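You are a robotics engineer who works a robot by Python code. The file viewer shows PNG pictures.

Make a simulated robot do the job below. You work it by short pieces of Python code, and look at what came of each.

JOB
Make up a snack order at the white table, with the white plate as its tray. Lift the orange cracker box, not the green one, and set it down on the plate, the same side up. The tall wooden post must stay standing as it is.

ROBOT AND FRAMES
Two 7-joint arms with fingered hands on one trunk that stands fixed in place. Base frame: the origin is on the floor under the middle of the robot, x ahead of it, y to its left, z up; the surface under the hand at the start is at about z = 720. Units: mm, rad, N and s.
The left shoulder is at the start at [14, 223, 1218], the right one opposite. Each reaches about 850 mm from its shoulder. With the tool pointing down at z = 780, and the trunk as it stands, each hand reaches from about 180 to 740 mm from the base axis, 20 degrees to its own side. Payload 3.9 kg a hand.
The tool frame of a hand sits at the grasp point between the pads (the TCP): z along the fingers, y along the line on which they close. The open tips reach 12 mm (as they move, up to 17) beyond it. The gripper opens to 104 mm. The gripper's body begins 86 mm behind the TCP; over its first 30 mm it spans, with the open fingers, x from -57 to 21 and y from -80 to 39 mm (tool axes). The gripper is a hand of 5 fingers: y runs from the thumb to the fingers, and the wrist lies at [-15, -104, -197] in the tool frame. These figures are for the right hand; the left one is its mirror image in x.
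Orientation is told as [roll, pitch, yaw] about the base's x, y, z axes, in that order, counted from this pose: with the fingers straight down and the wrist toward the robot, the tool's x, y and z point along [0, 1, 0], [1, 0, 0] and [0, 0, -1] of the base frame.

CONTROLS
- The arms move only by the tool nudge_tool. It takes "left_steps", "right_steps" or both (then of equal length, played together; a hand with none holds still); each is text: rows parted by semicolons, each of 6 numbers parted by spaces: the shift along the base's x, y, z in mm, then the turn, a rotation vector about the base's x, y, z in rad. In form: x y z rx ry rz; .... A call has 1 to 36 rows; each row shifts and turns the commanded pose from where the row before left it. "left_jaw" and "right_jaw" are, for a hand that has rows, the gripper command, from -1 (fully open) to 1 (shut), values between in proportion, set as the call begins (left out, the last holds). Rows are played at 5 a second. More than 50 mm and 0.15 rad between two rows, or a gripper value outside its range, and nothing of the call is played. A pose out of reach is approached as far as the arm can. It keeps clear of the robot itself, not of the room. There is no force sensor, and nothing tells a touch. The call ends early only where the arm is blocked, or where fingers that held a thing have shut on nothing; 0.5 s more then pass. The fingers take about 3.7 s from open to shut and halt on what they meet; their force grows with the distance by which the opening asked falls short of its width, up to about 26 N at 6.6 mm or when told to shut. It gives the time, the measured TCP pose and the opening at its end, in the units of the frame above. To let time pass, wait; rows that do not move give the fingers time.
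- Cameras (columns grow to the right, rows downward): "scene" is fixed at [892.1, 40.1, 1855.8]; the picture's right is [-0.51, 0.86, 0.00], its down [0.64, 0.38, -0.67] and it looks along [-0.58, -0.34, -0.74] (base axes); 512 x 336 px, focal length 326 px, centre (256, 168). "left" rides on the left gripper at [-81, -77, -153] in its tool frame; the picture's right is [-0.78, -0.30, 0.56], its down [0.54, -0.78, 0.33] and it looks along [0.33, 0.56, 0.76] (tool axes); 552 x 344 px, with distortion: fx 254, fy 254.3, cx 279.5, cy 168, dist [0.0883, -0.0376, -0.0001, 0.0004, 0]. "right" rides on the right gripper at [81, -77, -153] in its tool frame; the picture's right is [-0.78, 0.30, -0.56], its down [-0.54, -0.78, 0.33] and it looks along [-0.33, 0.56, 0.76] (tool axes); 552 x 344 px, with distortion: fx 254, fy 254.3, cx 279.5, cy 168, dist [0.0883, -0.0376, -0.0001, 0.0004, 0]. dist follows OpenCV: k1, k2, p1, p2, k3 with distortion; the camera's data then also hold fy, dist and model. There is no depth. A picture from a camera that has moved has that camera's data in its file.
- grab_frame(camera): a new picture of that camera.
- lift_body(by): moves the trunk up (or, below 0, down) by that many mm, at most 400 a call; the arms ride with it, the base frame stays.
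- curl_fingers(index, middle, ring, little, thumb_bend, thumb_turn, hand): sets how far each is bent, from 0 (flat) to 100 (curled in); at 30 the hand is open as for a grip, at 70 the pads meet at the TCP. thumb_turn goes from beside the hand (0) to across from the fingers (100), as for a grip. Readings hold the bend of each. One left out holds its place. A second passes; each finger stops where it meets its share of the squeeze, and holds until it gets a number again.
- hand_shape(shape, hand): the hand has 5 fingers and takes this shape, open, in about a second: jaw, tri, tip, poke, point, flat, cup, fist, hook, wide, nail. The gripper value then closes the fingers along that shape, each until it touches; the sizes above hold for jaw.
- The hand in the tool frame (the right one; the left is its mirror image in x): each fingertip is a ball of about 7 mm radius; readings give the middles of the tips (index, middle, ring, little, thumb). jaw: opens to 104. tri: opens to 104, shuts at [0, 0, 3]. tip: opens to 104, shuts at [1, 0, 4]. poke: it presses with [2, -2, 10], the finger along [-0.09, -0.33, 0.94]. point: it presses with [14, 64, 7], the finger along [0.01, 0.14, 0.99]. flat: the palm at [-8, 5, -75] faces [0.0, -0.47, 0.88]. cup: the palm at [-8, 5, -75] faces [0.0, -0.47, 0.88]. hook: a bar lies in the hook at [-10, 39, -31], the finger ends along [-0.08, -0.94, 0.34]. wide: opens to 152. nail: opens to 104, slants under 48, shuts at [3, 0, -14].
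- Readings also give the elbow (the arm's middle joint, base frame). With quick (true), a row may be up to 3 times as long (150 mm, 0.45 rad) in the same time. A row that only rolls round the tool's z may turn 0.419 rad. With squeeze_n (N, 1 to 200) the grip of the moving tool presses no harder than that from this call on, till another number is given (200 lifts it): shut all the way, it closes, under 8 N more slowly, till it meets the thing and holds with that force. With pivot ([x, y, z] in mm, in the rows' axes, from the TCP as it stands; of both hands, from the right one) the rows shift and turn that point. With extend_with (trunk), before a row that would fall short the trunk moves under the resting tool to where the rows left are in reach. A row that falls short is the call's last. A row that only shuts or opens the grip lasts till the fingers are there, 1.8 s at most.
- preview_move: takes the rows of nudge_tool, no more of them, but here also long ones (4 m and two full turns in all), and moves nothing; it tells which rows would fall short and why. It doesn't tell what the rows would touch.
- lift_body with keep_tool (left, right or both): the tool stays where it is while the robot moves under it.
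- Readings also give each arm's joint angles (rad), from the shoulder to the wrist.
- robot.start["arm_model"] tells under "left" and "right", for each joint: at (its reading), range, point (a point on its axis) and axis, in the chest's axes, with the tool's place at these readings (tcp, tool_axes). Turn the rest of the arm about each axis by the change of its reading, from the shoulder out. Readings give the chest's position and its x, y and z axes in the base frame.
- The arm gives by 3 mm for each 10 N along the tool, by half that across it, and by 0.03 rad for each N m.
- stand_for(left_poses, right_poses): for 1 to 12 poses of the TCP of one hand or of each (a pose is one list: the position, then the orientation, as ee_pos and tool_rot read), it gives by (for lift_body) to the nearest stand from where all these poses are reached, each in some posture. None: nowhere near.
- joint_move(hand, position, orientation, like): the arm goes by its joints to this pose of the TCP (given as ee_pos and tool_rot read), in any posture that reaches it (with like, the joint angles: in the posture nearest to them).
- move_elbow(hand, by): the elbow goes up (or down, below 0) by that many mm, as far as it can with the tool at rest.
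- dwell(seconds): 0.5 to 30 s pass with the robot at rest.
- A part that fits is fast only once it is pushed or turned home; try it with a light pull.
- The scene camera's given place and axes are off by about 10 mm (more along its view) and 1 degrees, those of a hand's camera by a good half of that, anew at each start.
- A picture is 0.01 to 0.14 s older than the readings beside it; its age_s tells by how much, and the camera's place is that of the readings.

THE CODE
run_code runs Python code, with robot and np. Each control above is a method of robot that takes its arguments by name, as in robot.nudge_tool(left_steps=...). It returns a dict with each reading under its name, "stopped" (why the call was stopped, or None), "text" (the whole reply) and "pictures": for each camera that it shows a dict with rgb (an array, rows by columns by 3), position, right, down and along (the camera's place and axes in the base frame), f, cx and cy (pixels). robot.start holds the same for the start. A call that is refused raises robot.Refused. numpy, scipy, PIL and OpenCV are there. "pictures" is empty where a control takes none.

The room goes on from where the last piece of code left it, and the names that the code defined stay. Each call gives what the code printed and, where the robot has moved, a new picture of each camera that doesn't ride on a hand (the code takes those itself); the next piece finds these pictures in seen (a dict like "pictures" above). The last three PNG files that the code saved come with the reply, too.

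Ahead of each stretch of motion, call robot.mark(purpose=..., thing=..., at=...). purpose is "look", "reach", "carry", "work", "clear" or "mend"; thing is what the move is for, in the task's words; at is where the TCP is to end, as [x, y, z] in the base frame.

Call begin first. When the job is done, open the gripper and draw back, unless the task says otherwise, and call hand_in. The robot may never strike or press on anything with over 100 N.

Request:
begin()

```text
The code runs in /workdir/runs/start0.
time_s: 0.0
left_ee_pos: [368.1, -16.2, 1420.8]
left_tool_rot: [0.001, 0.0, 0.001]
left_width: 103.7
left_shape: jaw
left_bend: [30.0, 30.0, 30.0, 30.0, 30.0, 97.0]
left_fingertips: [[-6.4, 57.4, 2.8], [11.3, 59.1, 4.1], [28.1, 60.0, 0.4], [43.2, 57.7, -19.5], [0.3, -58.9, 2.8]]
left_joint angles: [2.396, 0.161, -1.26, 1.326, 1.656, -1.934, 1.208]
left_elbow: [235.1, 256.7, 1457.8]
right_ee_pos: [319.7, -457.7, 1471.7]
right_tool_rot: [0.002, -0.002, -0.001]
right_width: 103.8
right_shape: jaw
right_bend: [30.0, 30.0, 30.0, 30.0, 30.0, 97.0]
right_fingertips: [[6.5, 57.9, 2.6], [-11.6, 59.0, 3.8], [-28.0, 59.1, -0.2], [-43.8, 57.3, -19.6], [-0.3, -59.3, 1.5]]
right_joint angles: [0.122, 2.334, 0.506, 1.134, 2.218, -1.688, -0.002]
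right_elbow: [8.0, -454.6, 1453.6]
trunk travel left (down, up): [-332.0, 59.0]
chest position: [-27.3, -2.0, 1218.1]
chest axes: [[0.9999, 0.0002, -0.0138], [-0.0002, 1.0, 0.0019], [0.0138, -0.0019, 0.9999]]
at 0 s; pictures: scene
```

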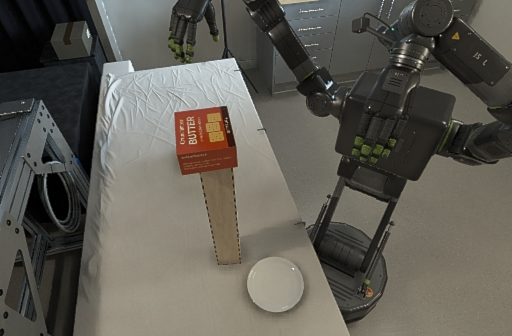

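```python
import numpy as np, cv2
from PIL import Image
print(robot.start.keys())
print(robot.start['arm_model'])
P={}
for c in ['scene','left','right']:
    r=robot.grab_frame(camera=c)
    p=r['pictures'][c]; P[c]=p
    print(c,{k:v for k,v in p.items() if k!='rgb'})
    Image.fromarray(p['rgb']).resize((p['rgb'].shape[1]*3,p['rgb'].shape[0]*3),Image.LANCZOS).save(c+'0.png')
```

```text
dict_keys(['stopped', 'text', 'time_s', 'left_ee_pos', 'left_tool_rot', 'left_width', 'left_shape', 'left_bend', 'left_fingertips', 'left_joint angles', 'left_elbow', 'right_ee_pos', 'right_tool_rot', 'right_width', 'right_shape', 'right_bend', 'right_fingertips', 'right_joint angles', 'right_elbow', 'trunk travel left (down, up)', 'chest position', 'chest axes', 'pictures', 'arm_model'])
{'left': {'at': [2.39669, 0.16109, -1.26048, 1.32575, 1.65614, -1.93382, 1.20829], 'range': [[-1.15192, 2.96706], [-0.40143, 2.56563], [-2.56563, 2.56563], [0.03491, 2.51327], [-2.86234, 2.86234], [-2.00713, 2.00713], [-3.00197, 3.00197]], 'point': [[40.2, 155.8, 0.3], [40.2, 225.4, 0.2], [106.0, 241.2, 71.5], [257.0, 259.5, 244.2], [275.0, 182.9, 303.9], [284.2, 3.5, 404.1], [317.9, 3.4, 360.6]], 'axis': [[0.0, -1.0, 0.0019], [-0.735, 0.0013, 0.678], [-0.6692, -0.1617, -0.7252], [0.7331, -0.3026, -0.6091], [-0.0451, 0.872, -0.4874], [-0.7386, -0.3576, -0.5714], [-0.6128, 0.0029, 0.7903]], 'slides': [False, False, False, False, False, False, False], 'tcp': [391.4, -12.2, 208.4], 'tool_axes': [[-0.0008, 1.0, -0.0042], [0.9999, 0.0008, 0.0138], [0.0138, -0.0042, -0.9999]]}, 'right': {'at': [0.12217, 2.33281, 0.50632, 1.13394, 2.21762, -1.68843, -0.00227], 'range': [[-1.15192, 2.96706], [-0.40143, 2.56563], [-2.56563, 2.56563], [0.03491, 2.51327], [-2.86234, 2.86234], [-2.00713, 2.00713], [-3.00197, 3.00197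]], 'point': [[40.2, -151.2, 0.9], [40.2, -220.7, 1.0], [31.9, -291.7, 68.5], [29.2, -450.6, 235.0], [89.6, -466.7, 311.5], [236.0, -467.0, 455.9], [269.8, -467.2, 412.5]], 'axis': [[0.0, -1.0, 0.0019], [-0.9926, -0.0002, -0.1218], [-0.0841, -0.7222, 0.6865], [-0.5584, 0.6048, 0.5678], [0.7122, -0.0015, 0.7019], [-0.0029, -1.0, 0.0008], [0.6135, -0.0024, -0.7897]], 'slides': [False, False, False, False, False, False, False], 'tcp': [343.4, -452.6, 260.2], 'tool_axes': [[0.0012, 1.0, -0.0022], [0.9999, -0.0012, 0.0148], [0.0148, -0.0022, -0.9999]]}}
scene {'position': array([ 892.1,   40.1, 1855.8]), 'right': array([-0.5109,  0.8597,  0.    ]), 'down': array([ 0.6366,  0.3783, -0.6721]), 'along': array([-0.5778, -0.3433, -0.7405]), 'f': 325.6, 'cx': 256.0, 'cy': 168.0, 'age_s': 0.103}
left {'position': array([ 290.5,  -99.9, 1575.8]), 'right': array([-0.2949, -0.7777, -0.5551]), 'down': array([-0.7768,  0.5334, -0.3346]), 'along': array([ 0.5563,  0.3326, -0.7615]), 'f': 254.0, 'cx': 279.5, 'cy': 168.0, 'fy': 254.3, 'dist': array([ 0.0883, -0.0376, -0.0001,  0.0004,  0.    ]), 'model': 'radial', 'age_s': 0.105}
right {'position': array([ 243.2, -377.5, 1624.4]), 'right': array([ 0.2955, -0.7777,  0.5549]), 'down': array([-0.7777, -0.5331, -0.333 ]), 'along': array([ 0.5548, -0.3331, -0.7624]), 'f': 254.0, 'cx': 279.5, 'cy': 168.0, 'fy': 254.3, 'dist': array([ 0.0883, -0.0376, -0.0001,  0.0004,  0.    ]), 'model': 'radial', 'age_s': 0.131}
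at 0 s; pictures: scene0.png, left0.png, right0.png
```

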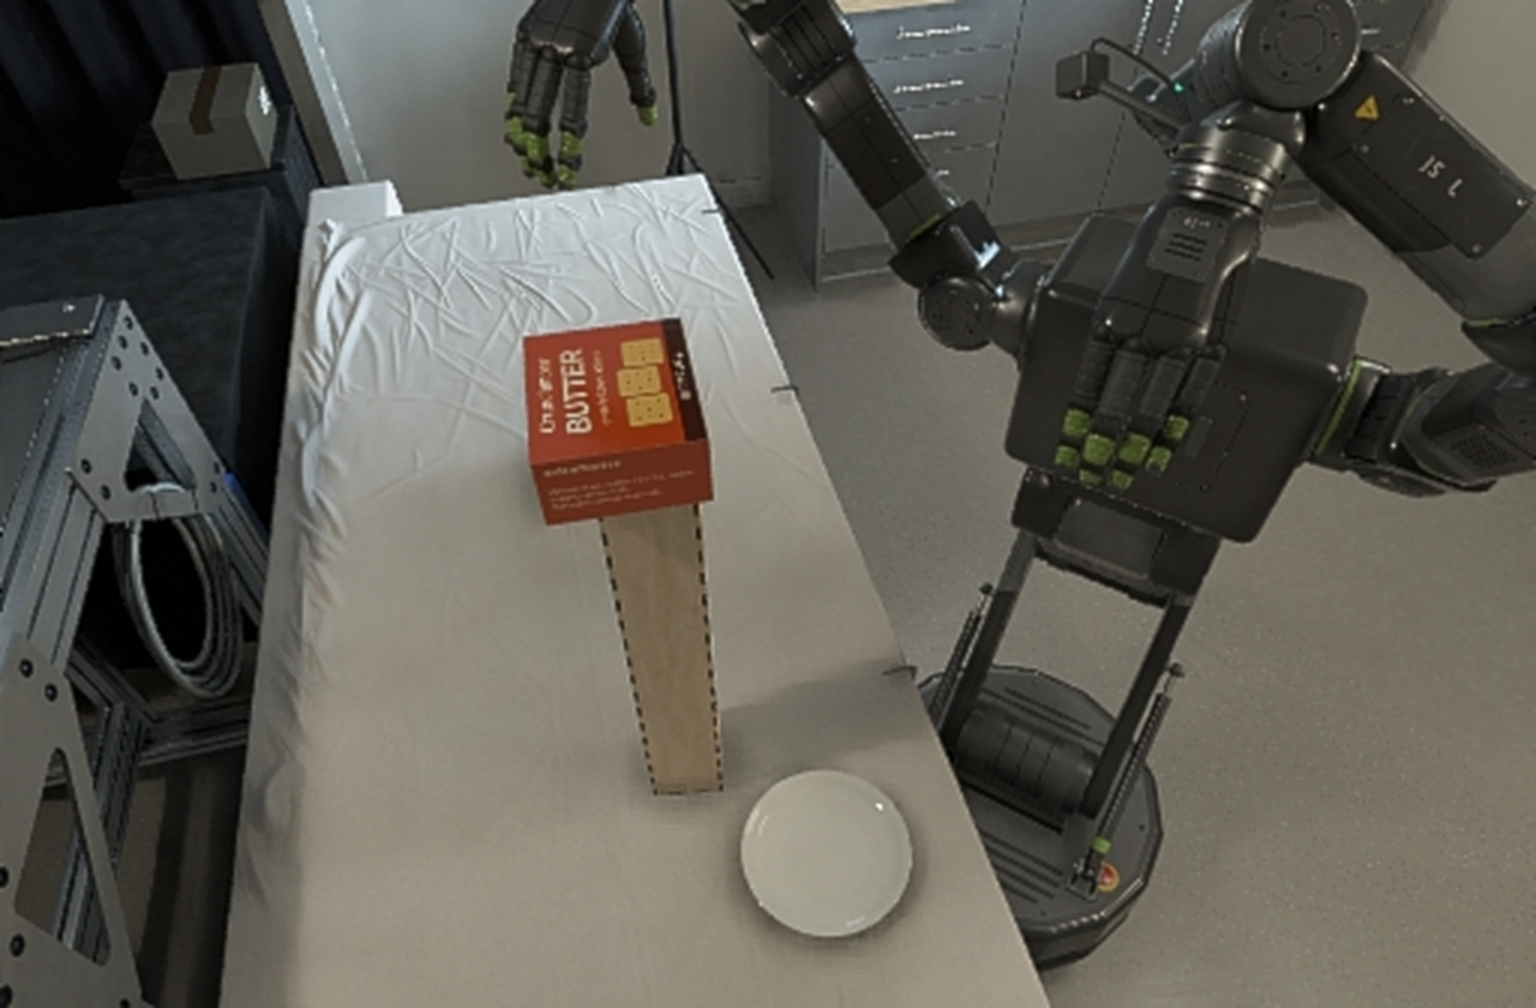

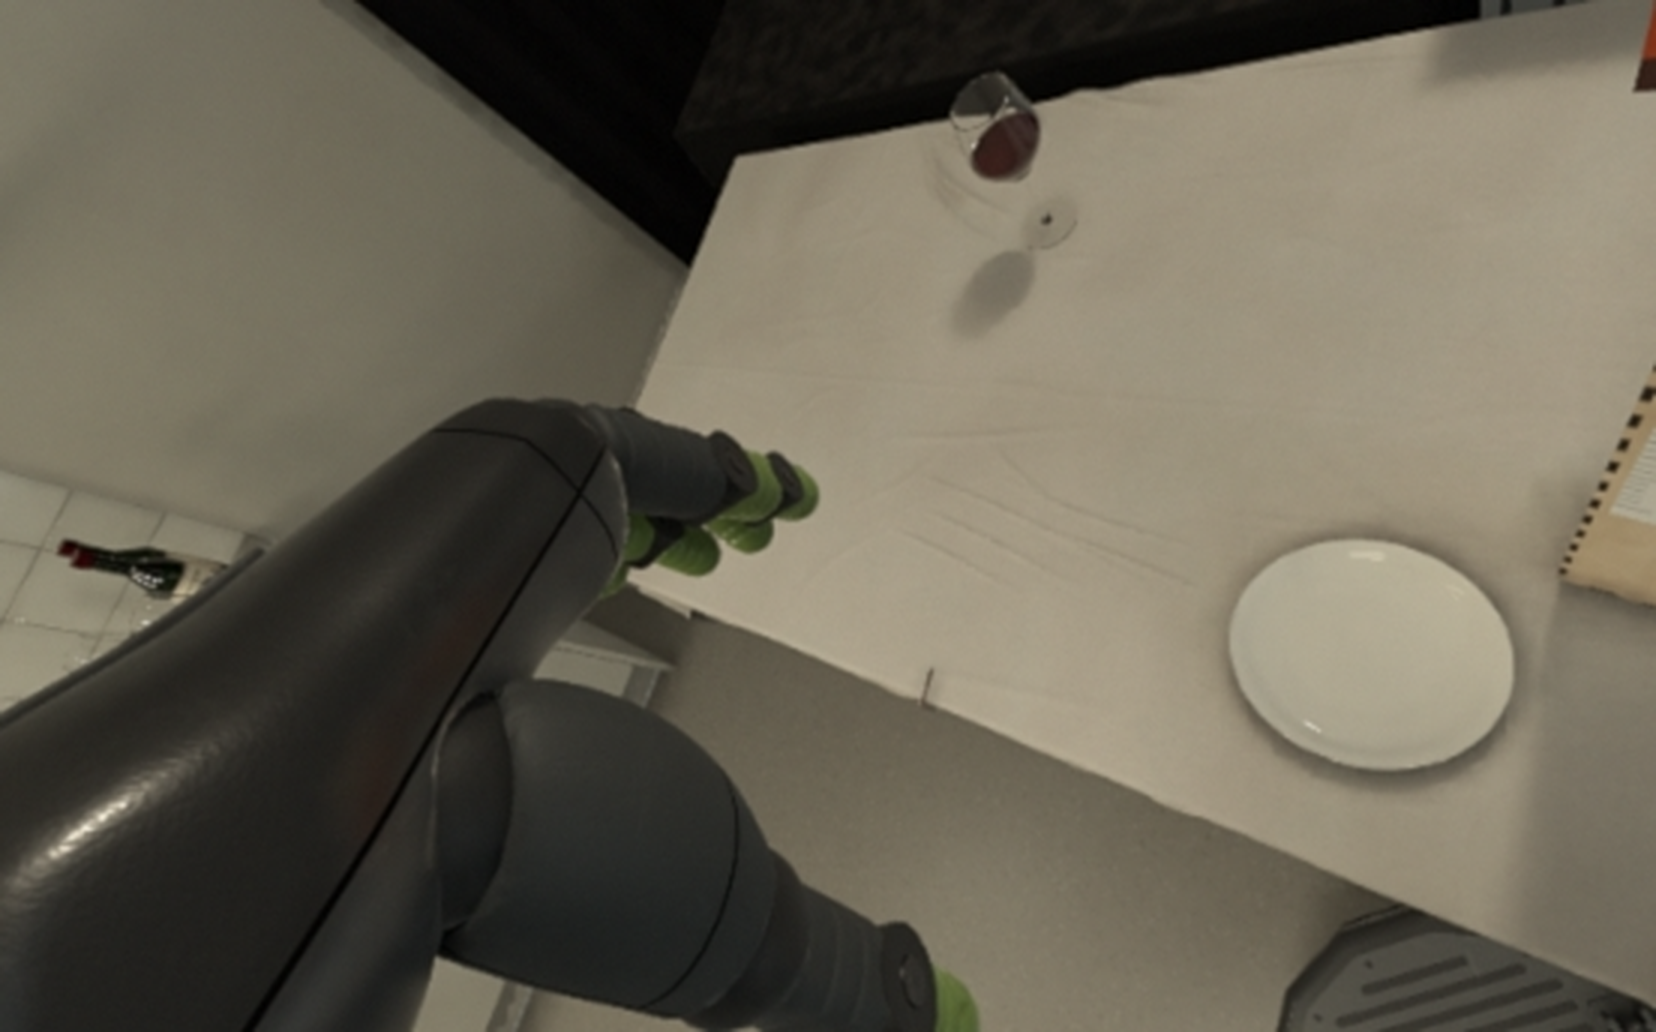

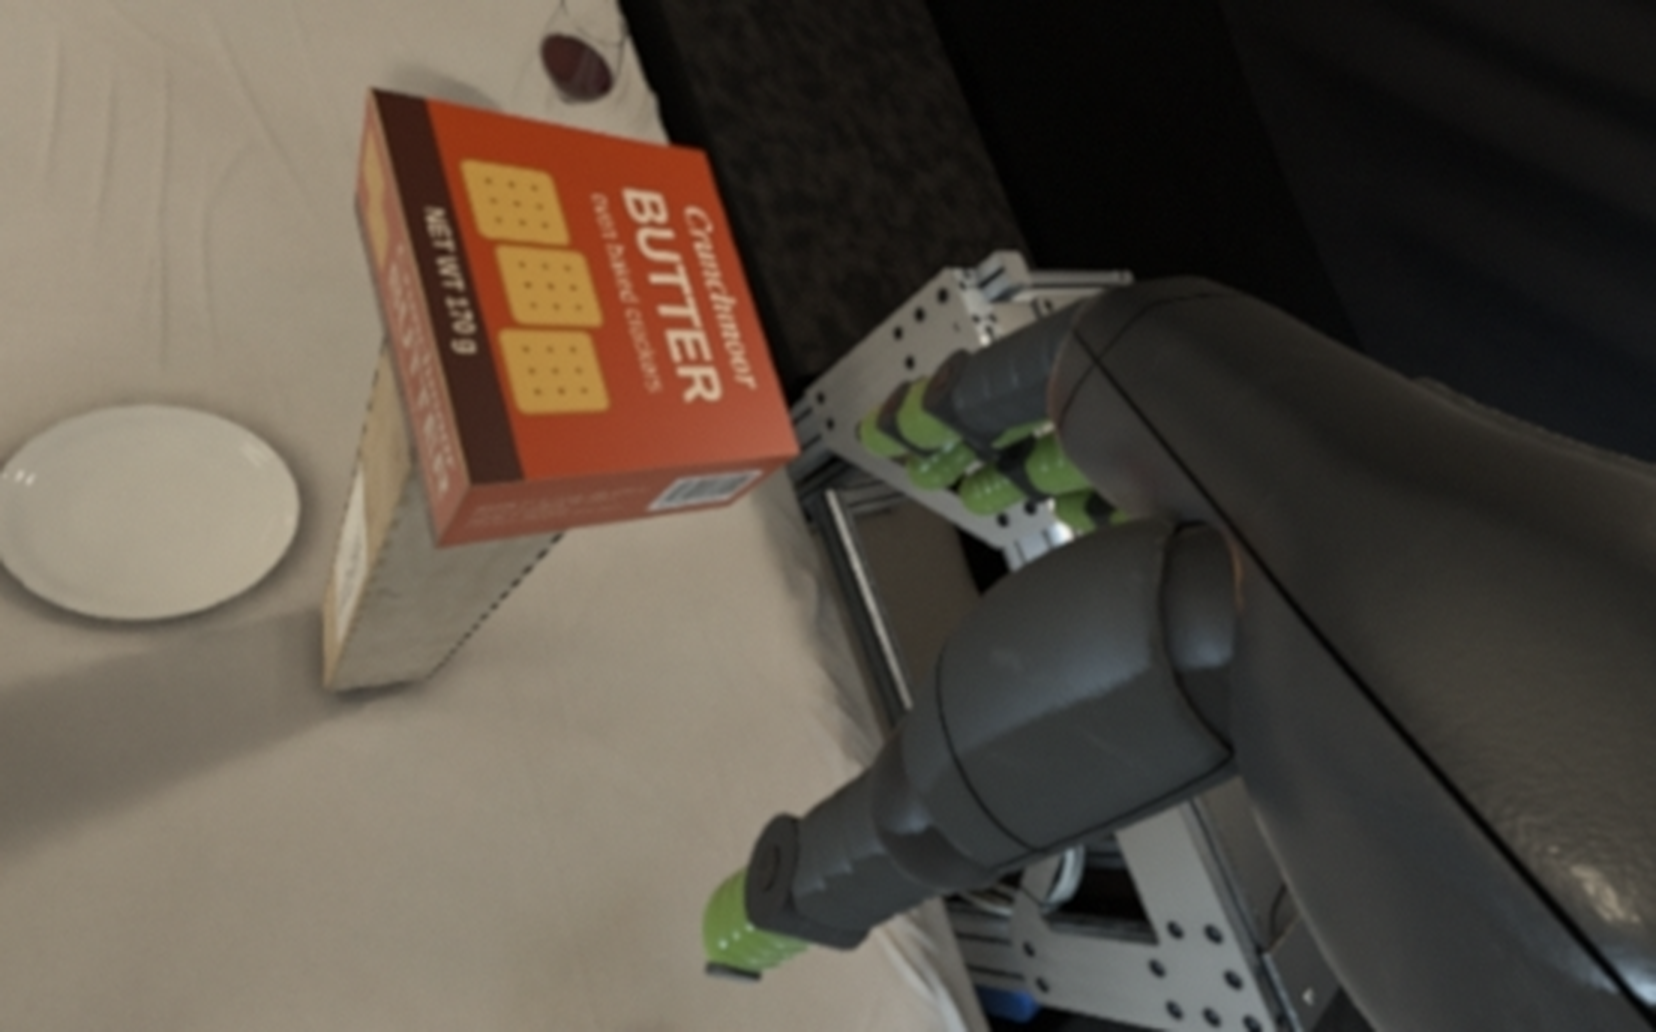

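```python
def ray(p,u,v):
    if 'dist' in p:
        K=np.array([[p['f'],0,p['cx']],[0,p.get('fy',p['f']),p['cy']],[0,0,1]])
        x,y=cv2.undistortPoints(np.array([[[u,v]]],float),K,np.array(p['dist']))[0,0]
    else:
        x,y=(u-p['cx'])/p['f'],(v-p['cy'])/p['f']
    d=np.array(p['along'])+x*np.array(p['right'])+y*np.array(p['down'])
    return np.array(p['position'],float),d/np.linalg.norm(d)
def proj(p,X):
    X=np.atleast_2d(np.array(X,float))-p['position']
    c=np.stack([X@p['right'],X@p['down'],X@p['along']],1)
    K=np.array([[p['f'],0,p['cx']],[0,p.get('fy',p['f']),p['cy']],[0,0,1]])
    uv,_=cv2.projectPoints(c,np.zeros(3),np.zeros(3),K,np.array(p.get('dist',np.zeros(5)),float))
    return uv[:,0]
def tri(rs):
    A=np.zeros((3,3));b=np.zeros(3)
    for o,d in rs:
        M=np.eye(3)-np.outer(d,d);A+=M;b+=M@o
    X=np.linalg.solve(A,b)
    return X,[np.linalg.norm(np.cross(X-o,d)) for o,d in rs]
def onz(p,u,v,z):
    o,d=ray(p,u,v);return o+d*(z-o[2])/d[2]
def s3(u,v,k=3):return ((u+.5)/k-.5,(v+.5)/k-.5)
np.set_printoptions(precision=1,suppress=True)
S={'A':(524,337),'B':(680,318),'C':(708,437),'D':(530,464),'C2':(713,499)}
R={'A':(797,455),'B':(469,484),'C':(372,88),'D':(706,150),'C2':(356,203)}
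for k in S:
    print(k,tri([ray(P['scene'],*s3(*S[k])),ray(P['right'],*s3(*R[k]))]))
print('plate',tri([ray(P['scene'],*s3(826,853)),ray(P['right'],*s3(147,511)),ray(P['left'],*s3(1371,654))]))
for u in [(654,794),(722,791)]: print('post',onz(P['scene'],*s3(*u),720))
for u in [(326,690),(427,680),(324,600)]: print('postR',onz(P['right'],*s3(*u),720))
print('postL',onz(P['left'],*s3(1560,578),720))
print('glass',onz(P['left'],*s3(1048,220),720))
def crop(p,box,k,name):
    im=Image.fromarray(p['rgb']).crop(box); im=im.resize((im.width*k,im.height*k),Image.BICUBIC); im.save(name)
crop(P['scene'],(160,90,320,326),6,'a.png')
crop(P['right'],(90,10,290,250),6,'b.png')
```

```text
A (array([ 445.2, -462.6, 1356.8]), [np.float64(3.3972926428825474), np.float64(3.3972926428826846)])
B (array([ 358. , -363.7, 1355.5]), [np.float64(0.17122022597431058), np.float64(0.1712202259742963)])
C (array([ 470.8, -261.2, 1361. ]), [np.float64(0.7099577620238392), np.float64(0.7099577620236379)])
D (array([ 559.9, -358.5, 1361.9]), [np.float64(3.192520102667112), np.float64(3.1925201026673506)])
C2 (array([ 470.6, -260.4, 1294.4]), [np.float64(0.6251936036846247), np.float64(0.6251936036848024)])
plate (array([ 448. , -147.2,  733. ]), [np.float64(8.982717221909656), np.float64(12.206844070534162), np.float64(18.954176076505714)])
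post [ 493.9 -362.   720. ]
post [ 447.6 -291.8  720. ]
postR [ 378.1 -340.5  720. ]
postR [ 422.8 -410.7  720. ]
postR [ 450.1 -290.1  720. ]
postL [ 435.7 -311.8  720. ]
glass [1118.5 -178.7  720. ]
at 0 s; pictures: a.png, b.png
```

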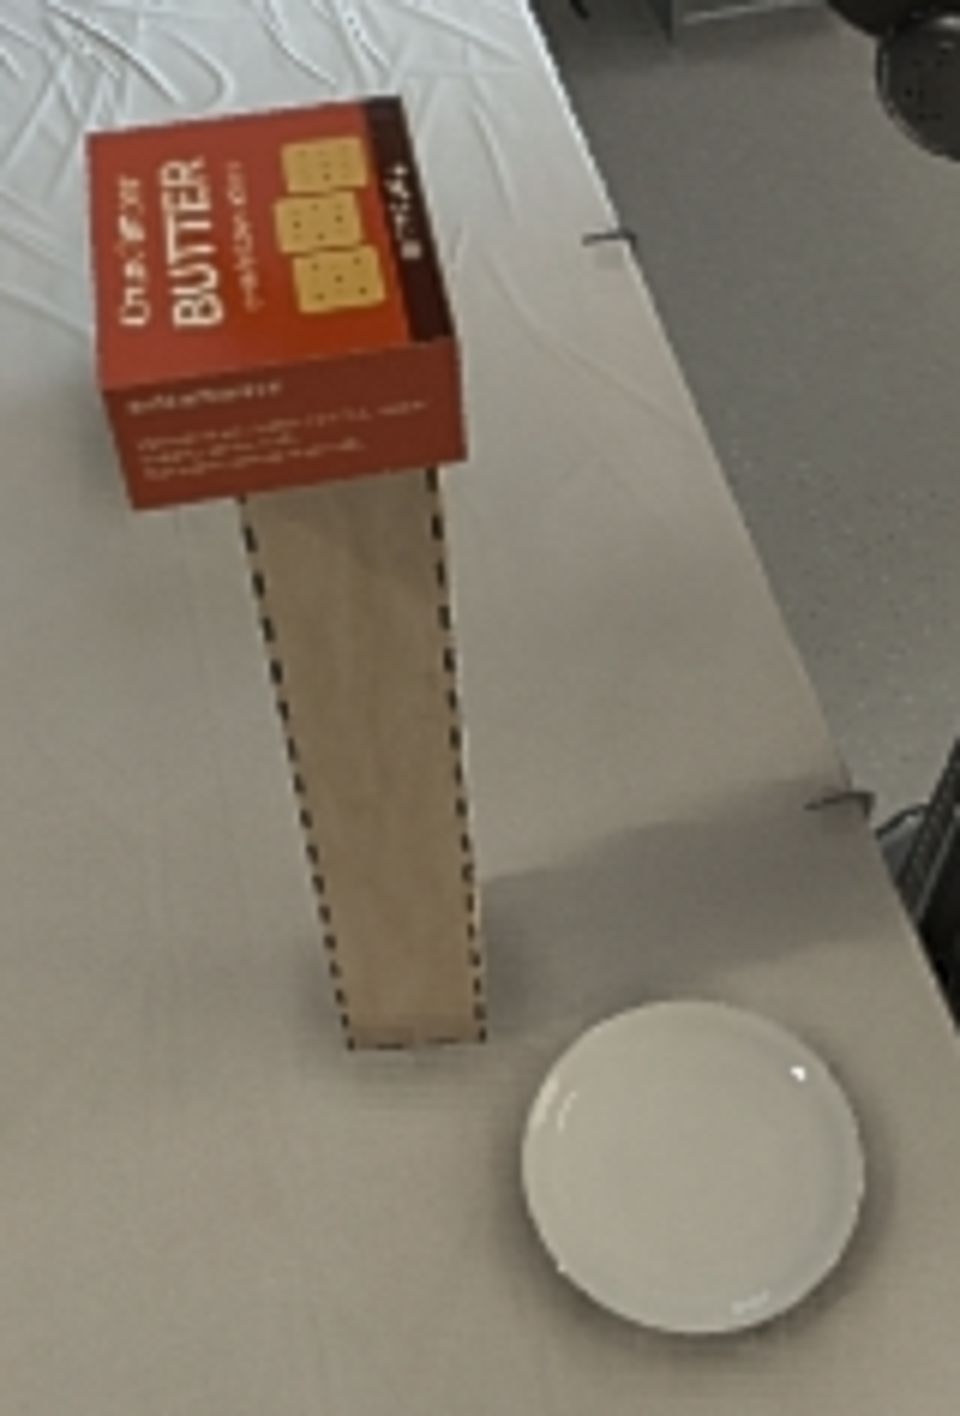

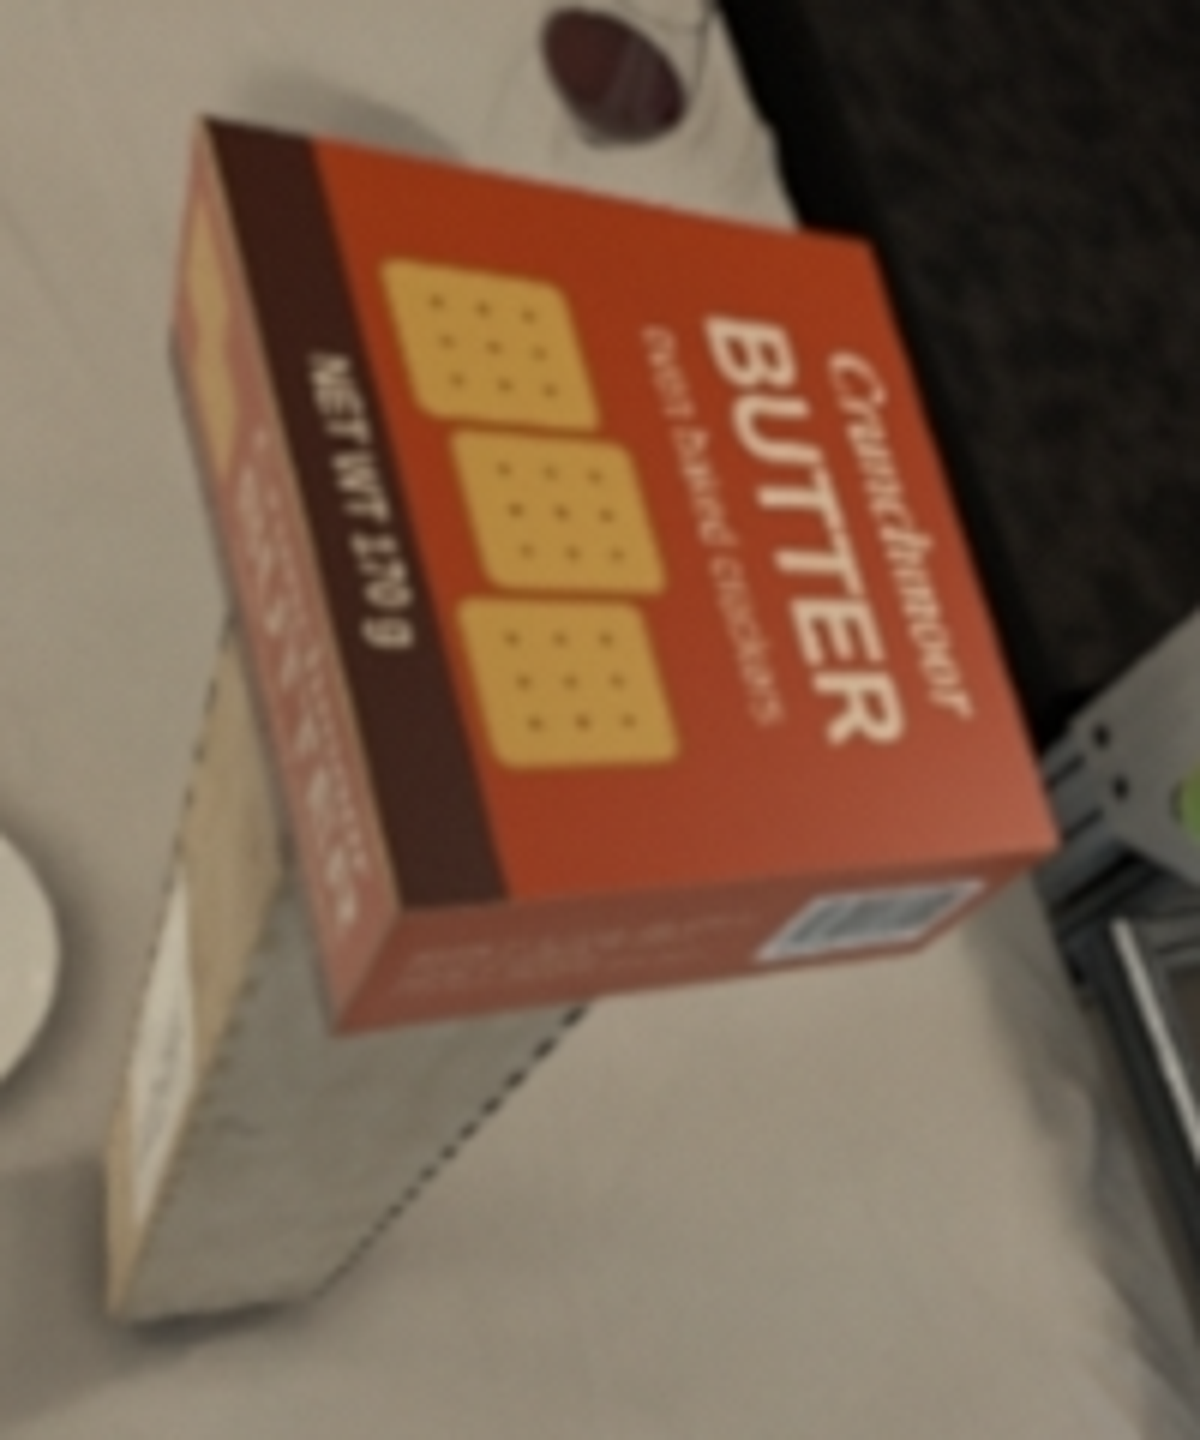

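```python
from scipy.spatial.transform import Rotation as Rot
from PIL import ImageDraw
R0=np.array([[0,1,0],[1,0,0],[0,0,-1.]]).T
def toolR(rpy): return Rot.from_euler('xyz',rpy).as_matrix()@R0
st=robot.start
def tips(r,h): return np.array(r[h+'_ee_pos'])+np.array(r[h+'_fingertips'])@toolR(r[h+'_tool_rot']).T
def over(p,box,k,name,pts=None,lines=None,rad=None):
    im=Image.fromarray(p['rgb']).crop(box); im=im.resize((im.width*k,im.height*k),Image.BICUBIC)
    d=ImageDraw.Draw(im)
    f=lambda X:(proj(p,X)-np.array(box[:2])+.5)*k-.5
    if pts is not None:
        for X,(u,v) in zip(pts,f(pts)):
            r=3 if rad is None else rad*p['f']/((X-p['position'])@p['along'])*k
            d.ellipse([u-r,v-r,u+r,v+r],outline=(255,0,255))
    for a,b in (lines or []):
        d.line([tuple(x) for x in f(np.linspace(a,b,12))],fill=(0,255,255))
    im.save(name)
over(P['scene'],(160,10,230,75),14,'a.png',tips(st,'right'),rad=7)
over(P['scene'],(340,110,410,175),14,'b.png',tips(st,'left'),rad=7)
over(P['right'],(220,100,400,340),5,'c.png',tips(st,'right'),rad=7)
print(onz(P['scene'],206,150,720))
r=robot.preview_move(right_steps="138 96 -70 0 0 -0.846; 0 0 -70 0 0 0; 0 0 40 0 0 0; -10 214 0 0 0 0.4; 0 0 -600 0 0 0")
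print(r)
```

```text
[  28.9 -761.2  720. ]
{'stopped': None, 'text': 'right hand would fall short: row 4, 5 (row 4: joint 2, 6 at its end (1 is at the shoulder); short by 59.0 mm and 0.122 rad; another posture of the arm reaches the last pose; with extend_with the robot looks for a place from which the rows are in reach)\nright fingertips at the last pose, as now bent (base frame): [[504.0, -166.0, 769.0], [497.0, -182.0, 768.0], [490.0, -197.0, 772.0], [482.0, -210.0, 791.0], [396.0, -121.0, 770.0]]', 'right hand would fall short': 'row 4, 5 (row 4: joint 2, 6 at its end (1 is at the shoulder); short by 59.0 mm and 0.122 rad; another posture of the arm reaches the last pose; with extend_with the robot looks for a place from which the rows are in reach)', 'right fingertips at the last pose, as now bent (base frame)': [[504.0, -166.0, 769.0], [497.0, -182.0, 768.0], [490.0, -197.0, 772.0], [482.0, -210.0, 791.0], [396.0, -121.0, 770.0]], 'pictures': {}}
at 0 s; pictures: scene, a.png, b.png, c.png
```

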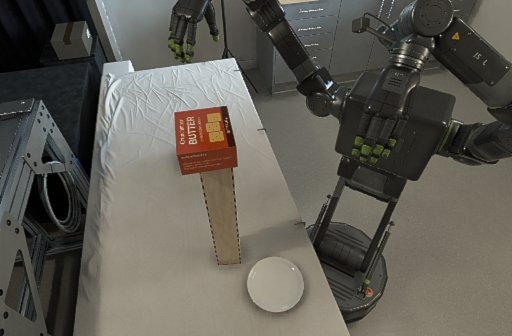

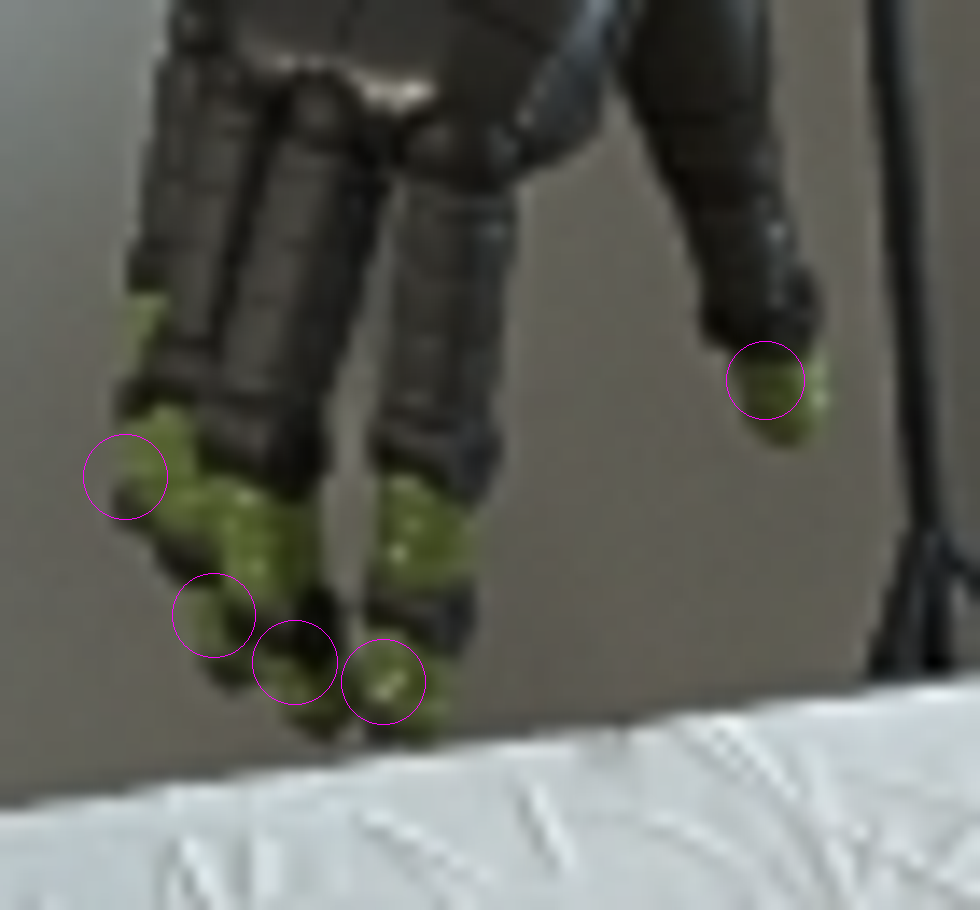

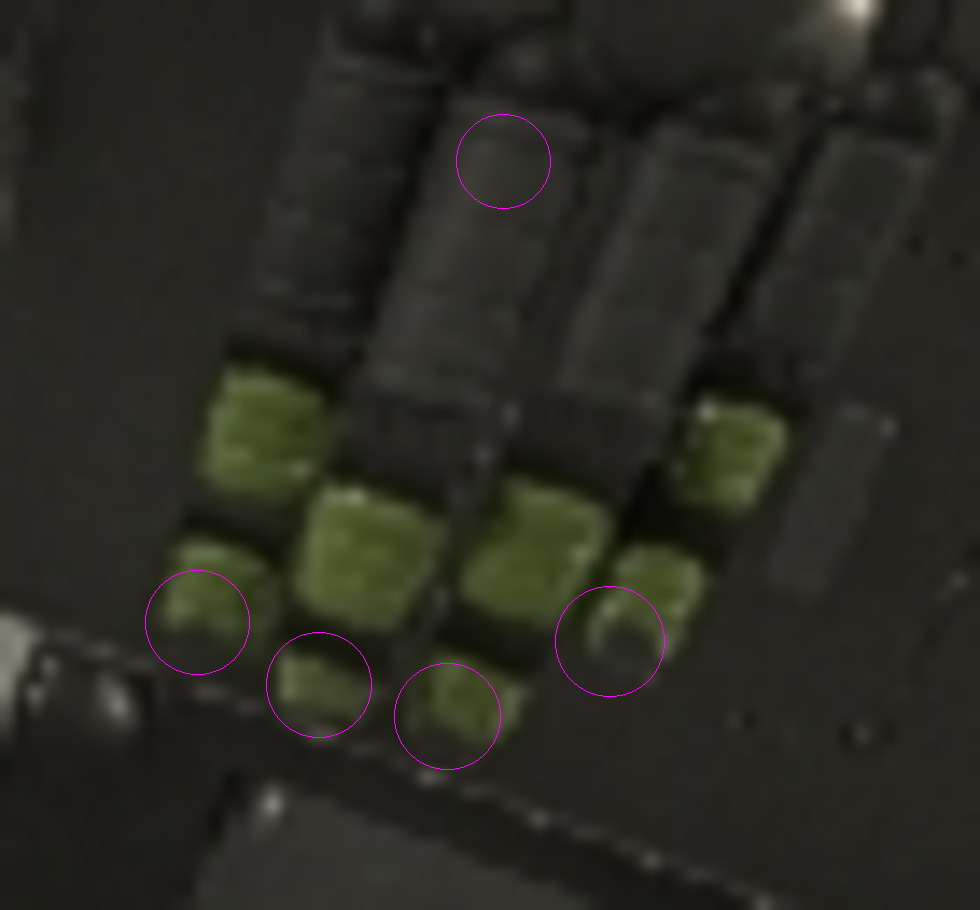

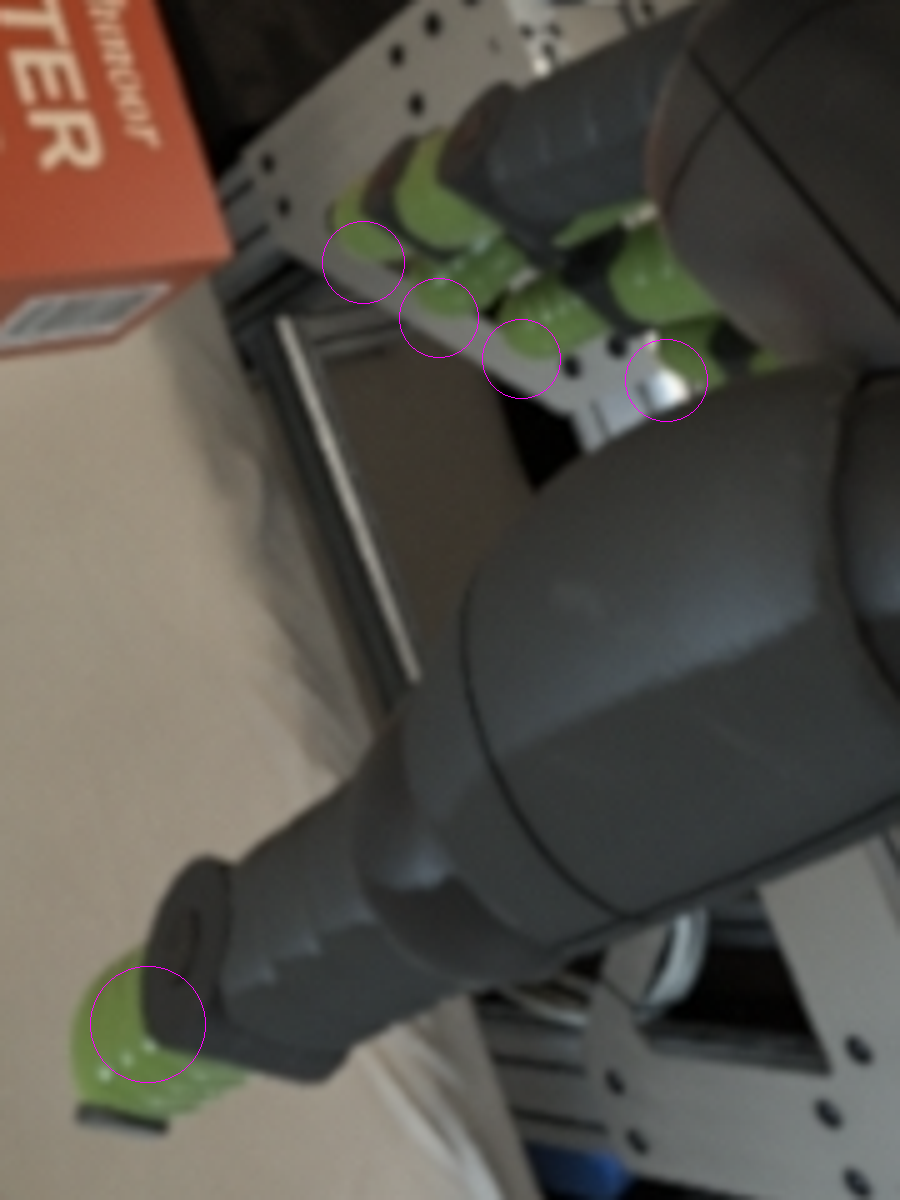

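```python
from scipy.optimize import least_squares
from scipy.ndimage import map_coordinates
def avg(c,n=6):
    ps=[robot.grab_frame(camera=c)['pictures'][c] for _ in range(n)]
    p=dict(ps[0]); p['rgb']=np.mean([q['rgb'] for q in ps],0).round().astype(np.uint8); return p
P={c:avg(c) for c in ['scene','left','right']}
crop(P['scene'],(170,100,245,180),14,'a.png')
crop(P['left'],(400,0,552,270),5,'b.png')
crop(P['left'],(180,130,340,344),5,'c.png')
```

```text
at 0 s; pictures: a.png, b.png, c.png
```

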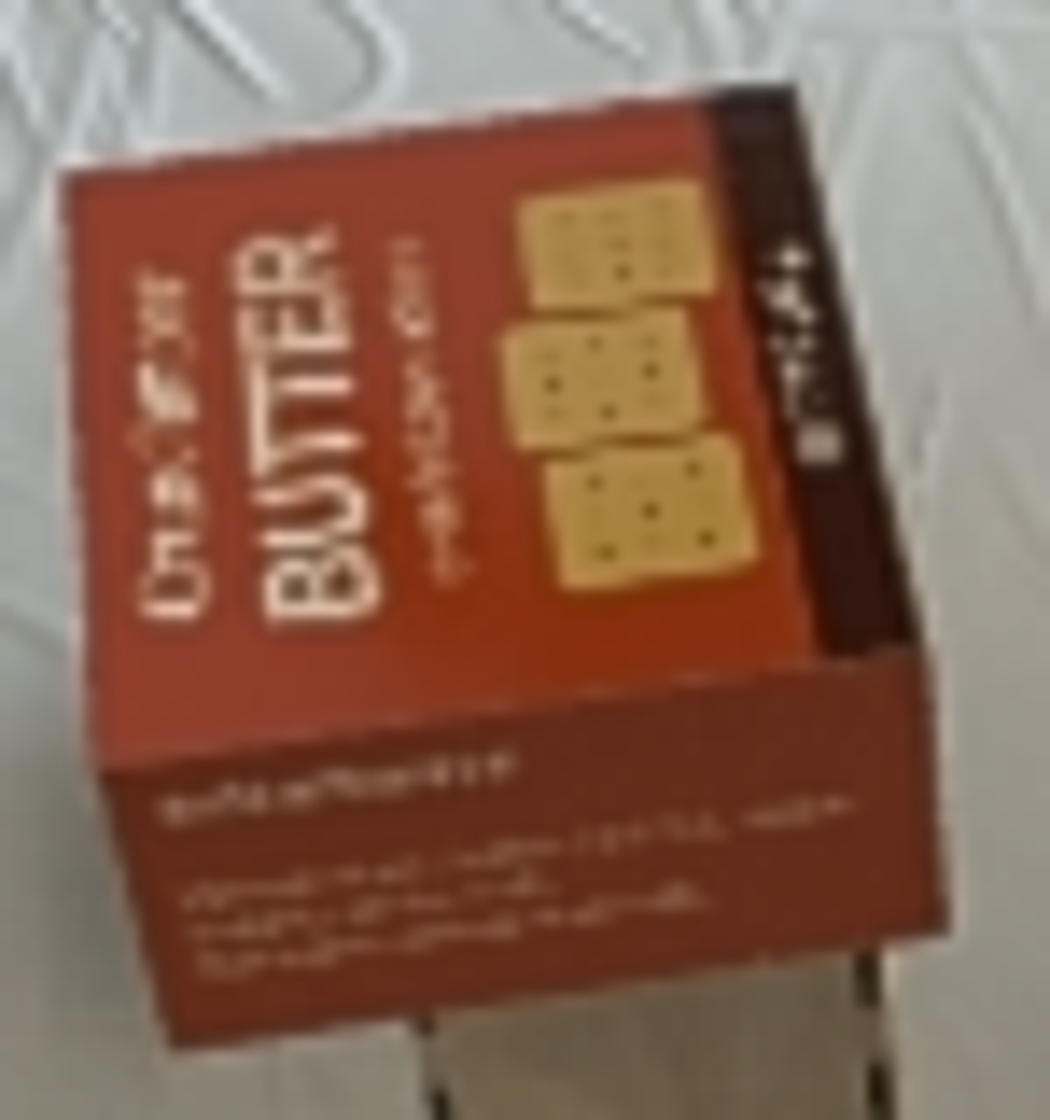

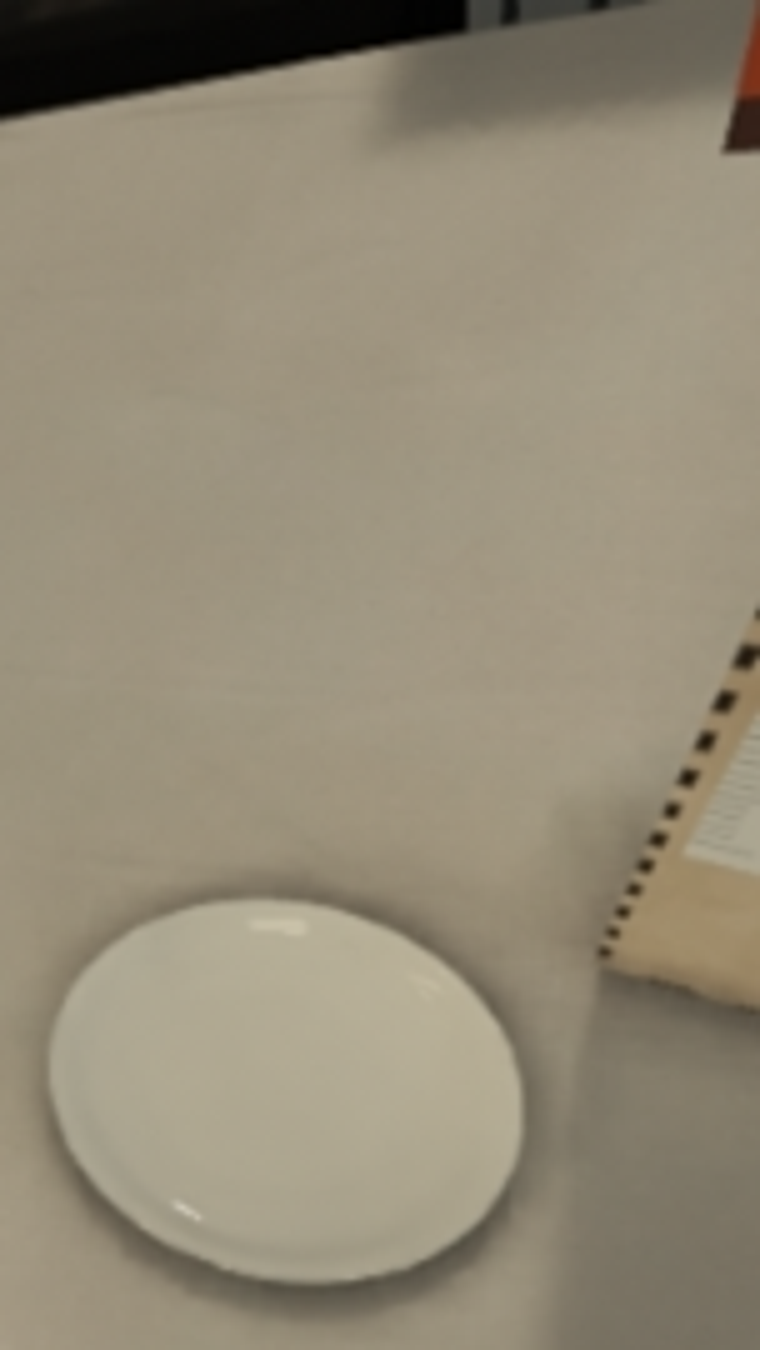

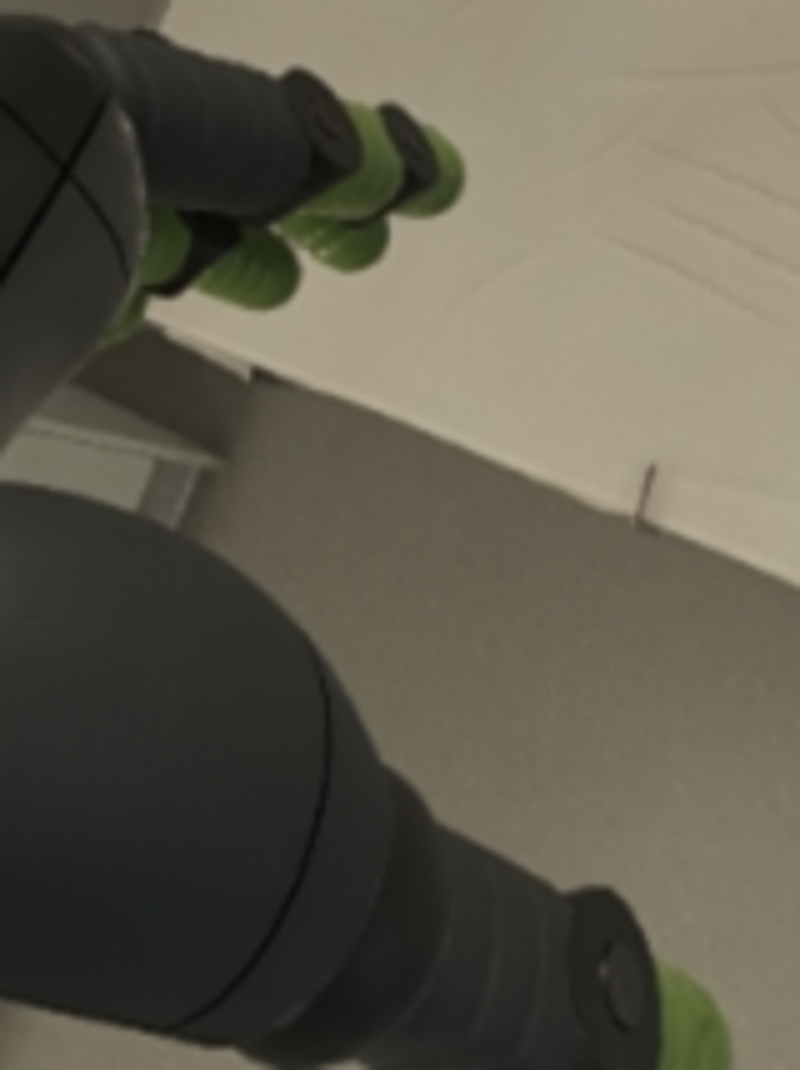

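```python
def cp(o,k,u,v): return np.array([o[0]+(u+.5)/k-.5,o[1]+(v+.5)/k-.5])
def rimpts(p,c,a,b,ang=0,n=40):
    g=p['rgb'].astype(float).mean(2); out=[]
    for t in np.linspace(0,2*np.pi,n,endpoint=False):
        e=np.array([a*np.cos(t),b*np.sin(t)]); e=np.array([[np.cos(ang),-np.sin(ang)],[np.sin(ang),np.cos(ang)]])@e
        L=np.linalg.norm(e); d=e/L; s=np.arange(L-4,L+4,.1)
        xy=np.array(c)+s[:,None]*d
        if xy.min()<1 or xy[:,0].max()>g.shape[1]-2 or xy[:,1].max()>g.shape[0]-2: continue
        v=map_coordinates(g,[xy[:,1],xy[:,0]],order=3); gr=np.gradient(v)
        out.append(xy[np.argmin(gr)])
    return np.array(out)
rim={'scene':rimpts(P['scene'],s3(826,853),28.5,27.7),'right':rimpts(P['right'],s3(146,511),51,35.7,-0.03),'left':rimpts(P['left'],s3(1371,654),47.8,38,0.25)}
OB={'scene':{k:cp((170,100),14,*v) for k,v in dict(A=(60,174),B=(793,84),C=(922,643),D=(98,772),D2=(170,1054),C2=(950,935)).items()},
 'right':{k:cp((90,10),6,*v) for k,v in dict(C=(203,114),D=(870,243),A=(1059,848),B=(398,910),B2=(336,1037),C2=(170,350),A2=(920,952),P4=(113,1322),P3=(315,1298)).items()},
 'left':{k:cp((400,0),5,*v) for k,v in dict(C=(722,153),P1=(596,968)).items()}}
OB['scene'].update({'P2':cp((160,90),6,347,1050),'P1':cp((160,90),6,486,1042)})
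LN={'scene':[('P2',cp((160,90),6,237,497)),('P1',cp((160,90),6,437,470))],'right':[('P3',cp((90,10),6,590,1008)),('P1',cp((90,10),6,226,610))],'left':[('P1',cp((400,0),5,756,605))]}
TIP={'scene':[(tips(st,'right')[0],cp((160,10),14,403,703)),(tips(st,'right')[4],cp((160,10),14,785,405)),(tips(st,'right')[1],cp((160,10),14,317,695)),
 (tips(st,'left')[0],cp((340,110),14,210,615)),(tips(st,'left')[2],cp((340,110),14,468,700)),(tips(st,'left')[3],cp((340,110),14,635,630))]}
def adj(p,e):
    q=dict(p); M=np.stack([p['right'],p['down'],p['along']],1); M2=M@Rot.from_rotvec(e[3:]).as_matrix()
    q['position']=p['position']+M@e[:3]; q['right'],q['down'],q['along']=M2.T; return q
def boxpts(b):
    cx,cy,zt,yaw,w,l,h=b; u=np.array([np.cos(yaw),np.sin(yaw),0]); v=np.array([-u[1],u[0],0]); c=np.array([cx,cy,zt])
    d={'A':c+u*w/2-v*l/2,'B':c-u*w/2-v*l/2,'C':c-u*w/2+v*l/2,'D':c+u*w/2+v*l/2}
    d.update({k+'2':x-[0,0,h] for k,x in list(d.items())}); return d
def postpts(b):
    d=boxpts([b[0],b[1],b[2],b[3],b[4],b[5],0]); return {'P1':d['C'],'P2':d['D'],'P3':d['A'],'P4':d['B']}
cams=['scene','right','left']
VIEWS=[dict(cam=c,p=P[c],ob=OB[c],ln=LN[c],rim=rim[c],tip=TIP.get(c,[])) for c in cams]
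def res(x):
    E=dict(zip(cams,x[:18].reshape(3,6))); pts=boxpts(x[18:25]); pts.update(postpts(x[25:31])); pl=x[31:35]; r=[]
    for c in cams:
        s=np.array([6,6,10,.01,.01,.01])*(1 if c=='scene' else .6); r+=list(E[c]/s)
    for V in VIEWS:
        q=adj(V['p'],E[V['cam']])
        for k,uv in V['ob'].items(): r+=list((proj(q,pts[k])[0]-uv)/(.5 if k[0]!='P' else .8))
        for k,uv in V.get('ln',[]):
            o,d=ray(q,*uv); n=np.cross(d,[0,0,1]); n/=np.linalg.norm(n); r.append((pts[k]-o)@n/2)
        for X,uv in V.get('tip',[]): r+=list((proj(q,X)[0]-uv)/1.2)
        for uv in V.get('rim',[]): r.append((np.linalg.norm(onz(q,*uv,pl[2])[:2]-pl[:2])-pl[3])/4)
    r.append((x[27]-720)/8)
    return np.array(r)
x0=np.r_[np.zeros(18),458,-361,1359,-.846,132,153,66,436,-351,720,-1,85,85,448,-147,740,95]
def fit(x0):
    s=least_squares(res,x0,x_scale='jac',loss='soft_l1'); sd=np.sqrt(np.diag(np.linalg.inv(s.jac.T@s.jac)))
    np.set_printoptions(precision=3,suppress=True)
    print(s.cost,len(s.fun),np.abs(s.fun).max()); print(s.x[:18].reshape(3,6))
    for n,a,b in [('box',18,25),('post',25,31),('plate',31,35)]: print(n,s.x[a:b],sd[a:b])
    return s.x
X=fit(x0)
```

```text
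57.7365189823268 187 19.589932477456426
[[ -3.155   3.154  -4.838   0.005  -0.001   0.006]
 [ -2.795   3.176  13.941   0.005   0.002   0.001]
 [  1.399 -70.524  -1.998  -0.065  -0.024   0.029]]
box [ 457.359 -366.46  1357.225   -0.836  131.168  151.485   66.638] [2.896 2.562 3.074 0.006 1.197 1.447 1.037]
post [ 440.793 -354.969  728.209   -0.97    83.826   83.379] [ 4.095  3.175 10.693  0.024  2.097  4.998]
plate [ 459.73  -148.141  750.119   99.609] [4.002 2.614 8.82  0.998]
at 0 s; pictures: none, as the robot has not moved
```

```python
OB['left']['C2']=OB['left'].pop('C')
X=fit(x0)
def wire(b):
    d=boxpts(b); L=[]
    for a,c in ['AB','BC','CD','DA']: L+=[(d[a],d[c]),(d[a+'2'],d[c+'2']),(d[a],d[a+'2'])]
    return L
def allwire(X):
    L=wire(X[18:25])+wire([X[25],X[26],X[20]-X[24],X[28],X[29],X[30],X[20]-X[24]-X[27]])
    c=[X[31:34]+X[34]*np.array([np.cos(t),np.sin(t),0]) for t in np.linspace(0,2*np.pi,30)]
    return L+list(zip(c[:-1],c[1:]))
for i,c in enumerate(cams):
    q=adj(P[c],X[6*i:6*i+6]); over(q,(0,0,q['rgb'].shape[1],q['rgb'].shape[0]),3,'abc'[i]+'.png',pts=tips(st,c) if i else np.r_[tips(st,'left'),tips(st,'right')],rad=7,lines=allwire(X))
```

```text
16.650909018461313 187 3.3208270151544603
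[[-4.533  1.599 -4.833  0.003  0.     0.007]
 [-2.49   6.226 14.887  0.003  0.001  0.001]
 [-3.007 -4.03  12.686 -0.002 -0.005 -0.002]]
box [ 455.049 -368.938 1355.015   -0.837  131.391  151.424   67.405] [3.013 2.652 3.045 0.005 1.165 1.52  1.054]
post [ 437.75  -357.306  719.747   -0.97    84.765   83.373] [3.823 2.84  6.842 0.024 1.956 3.218]
plate [ 457.251 -149.144  741.777   99.66 ] [3.815 2.489 7.406 0.865]
at 0 s; pictures: a.png, b.png, c.png
```

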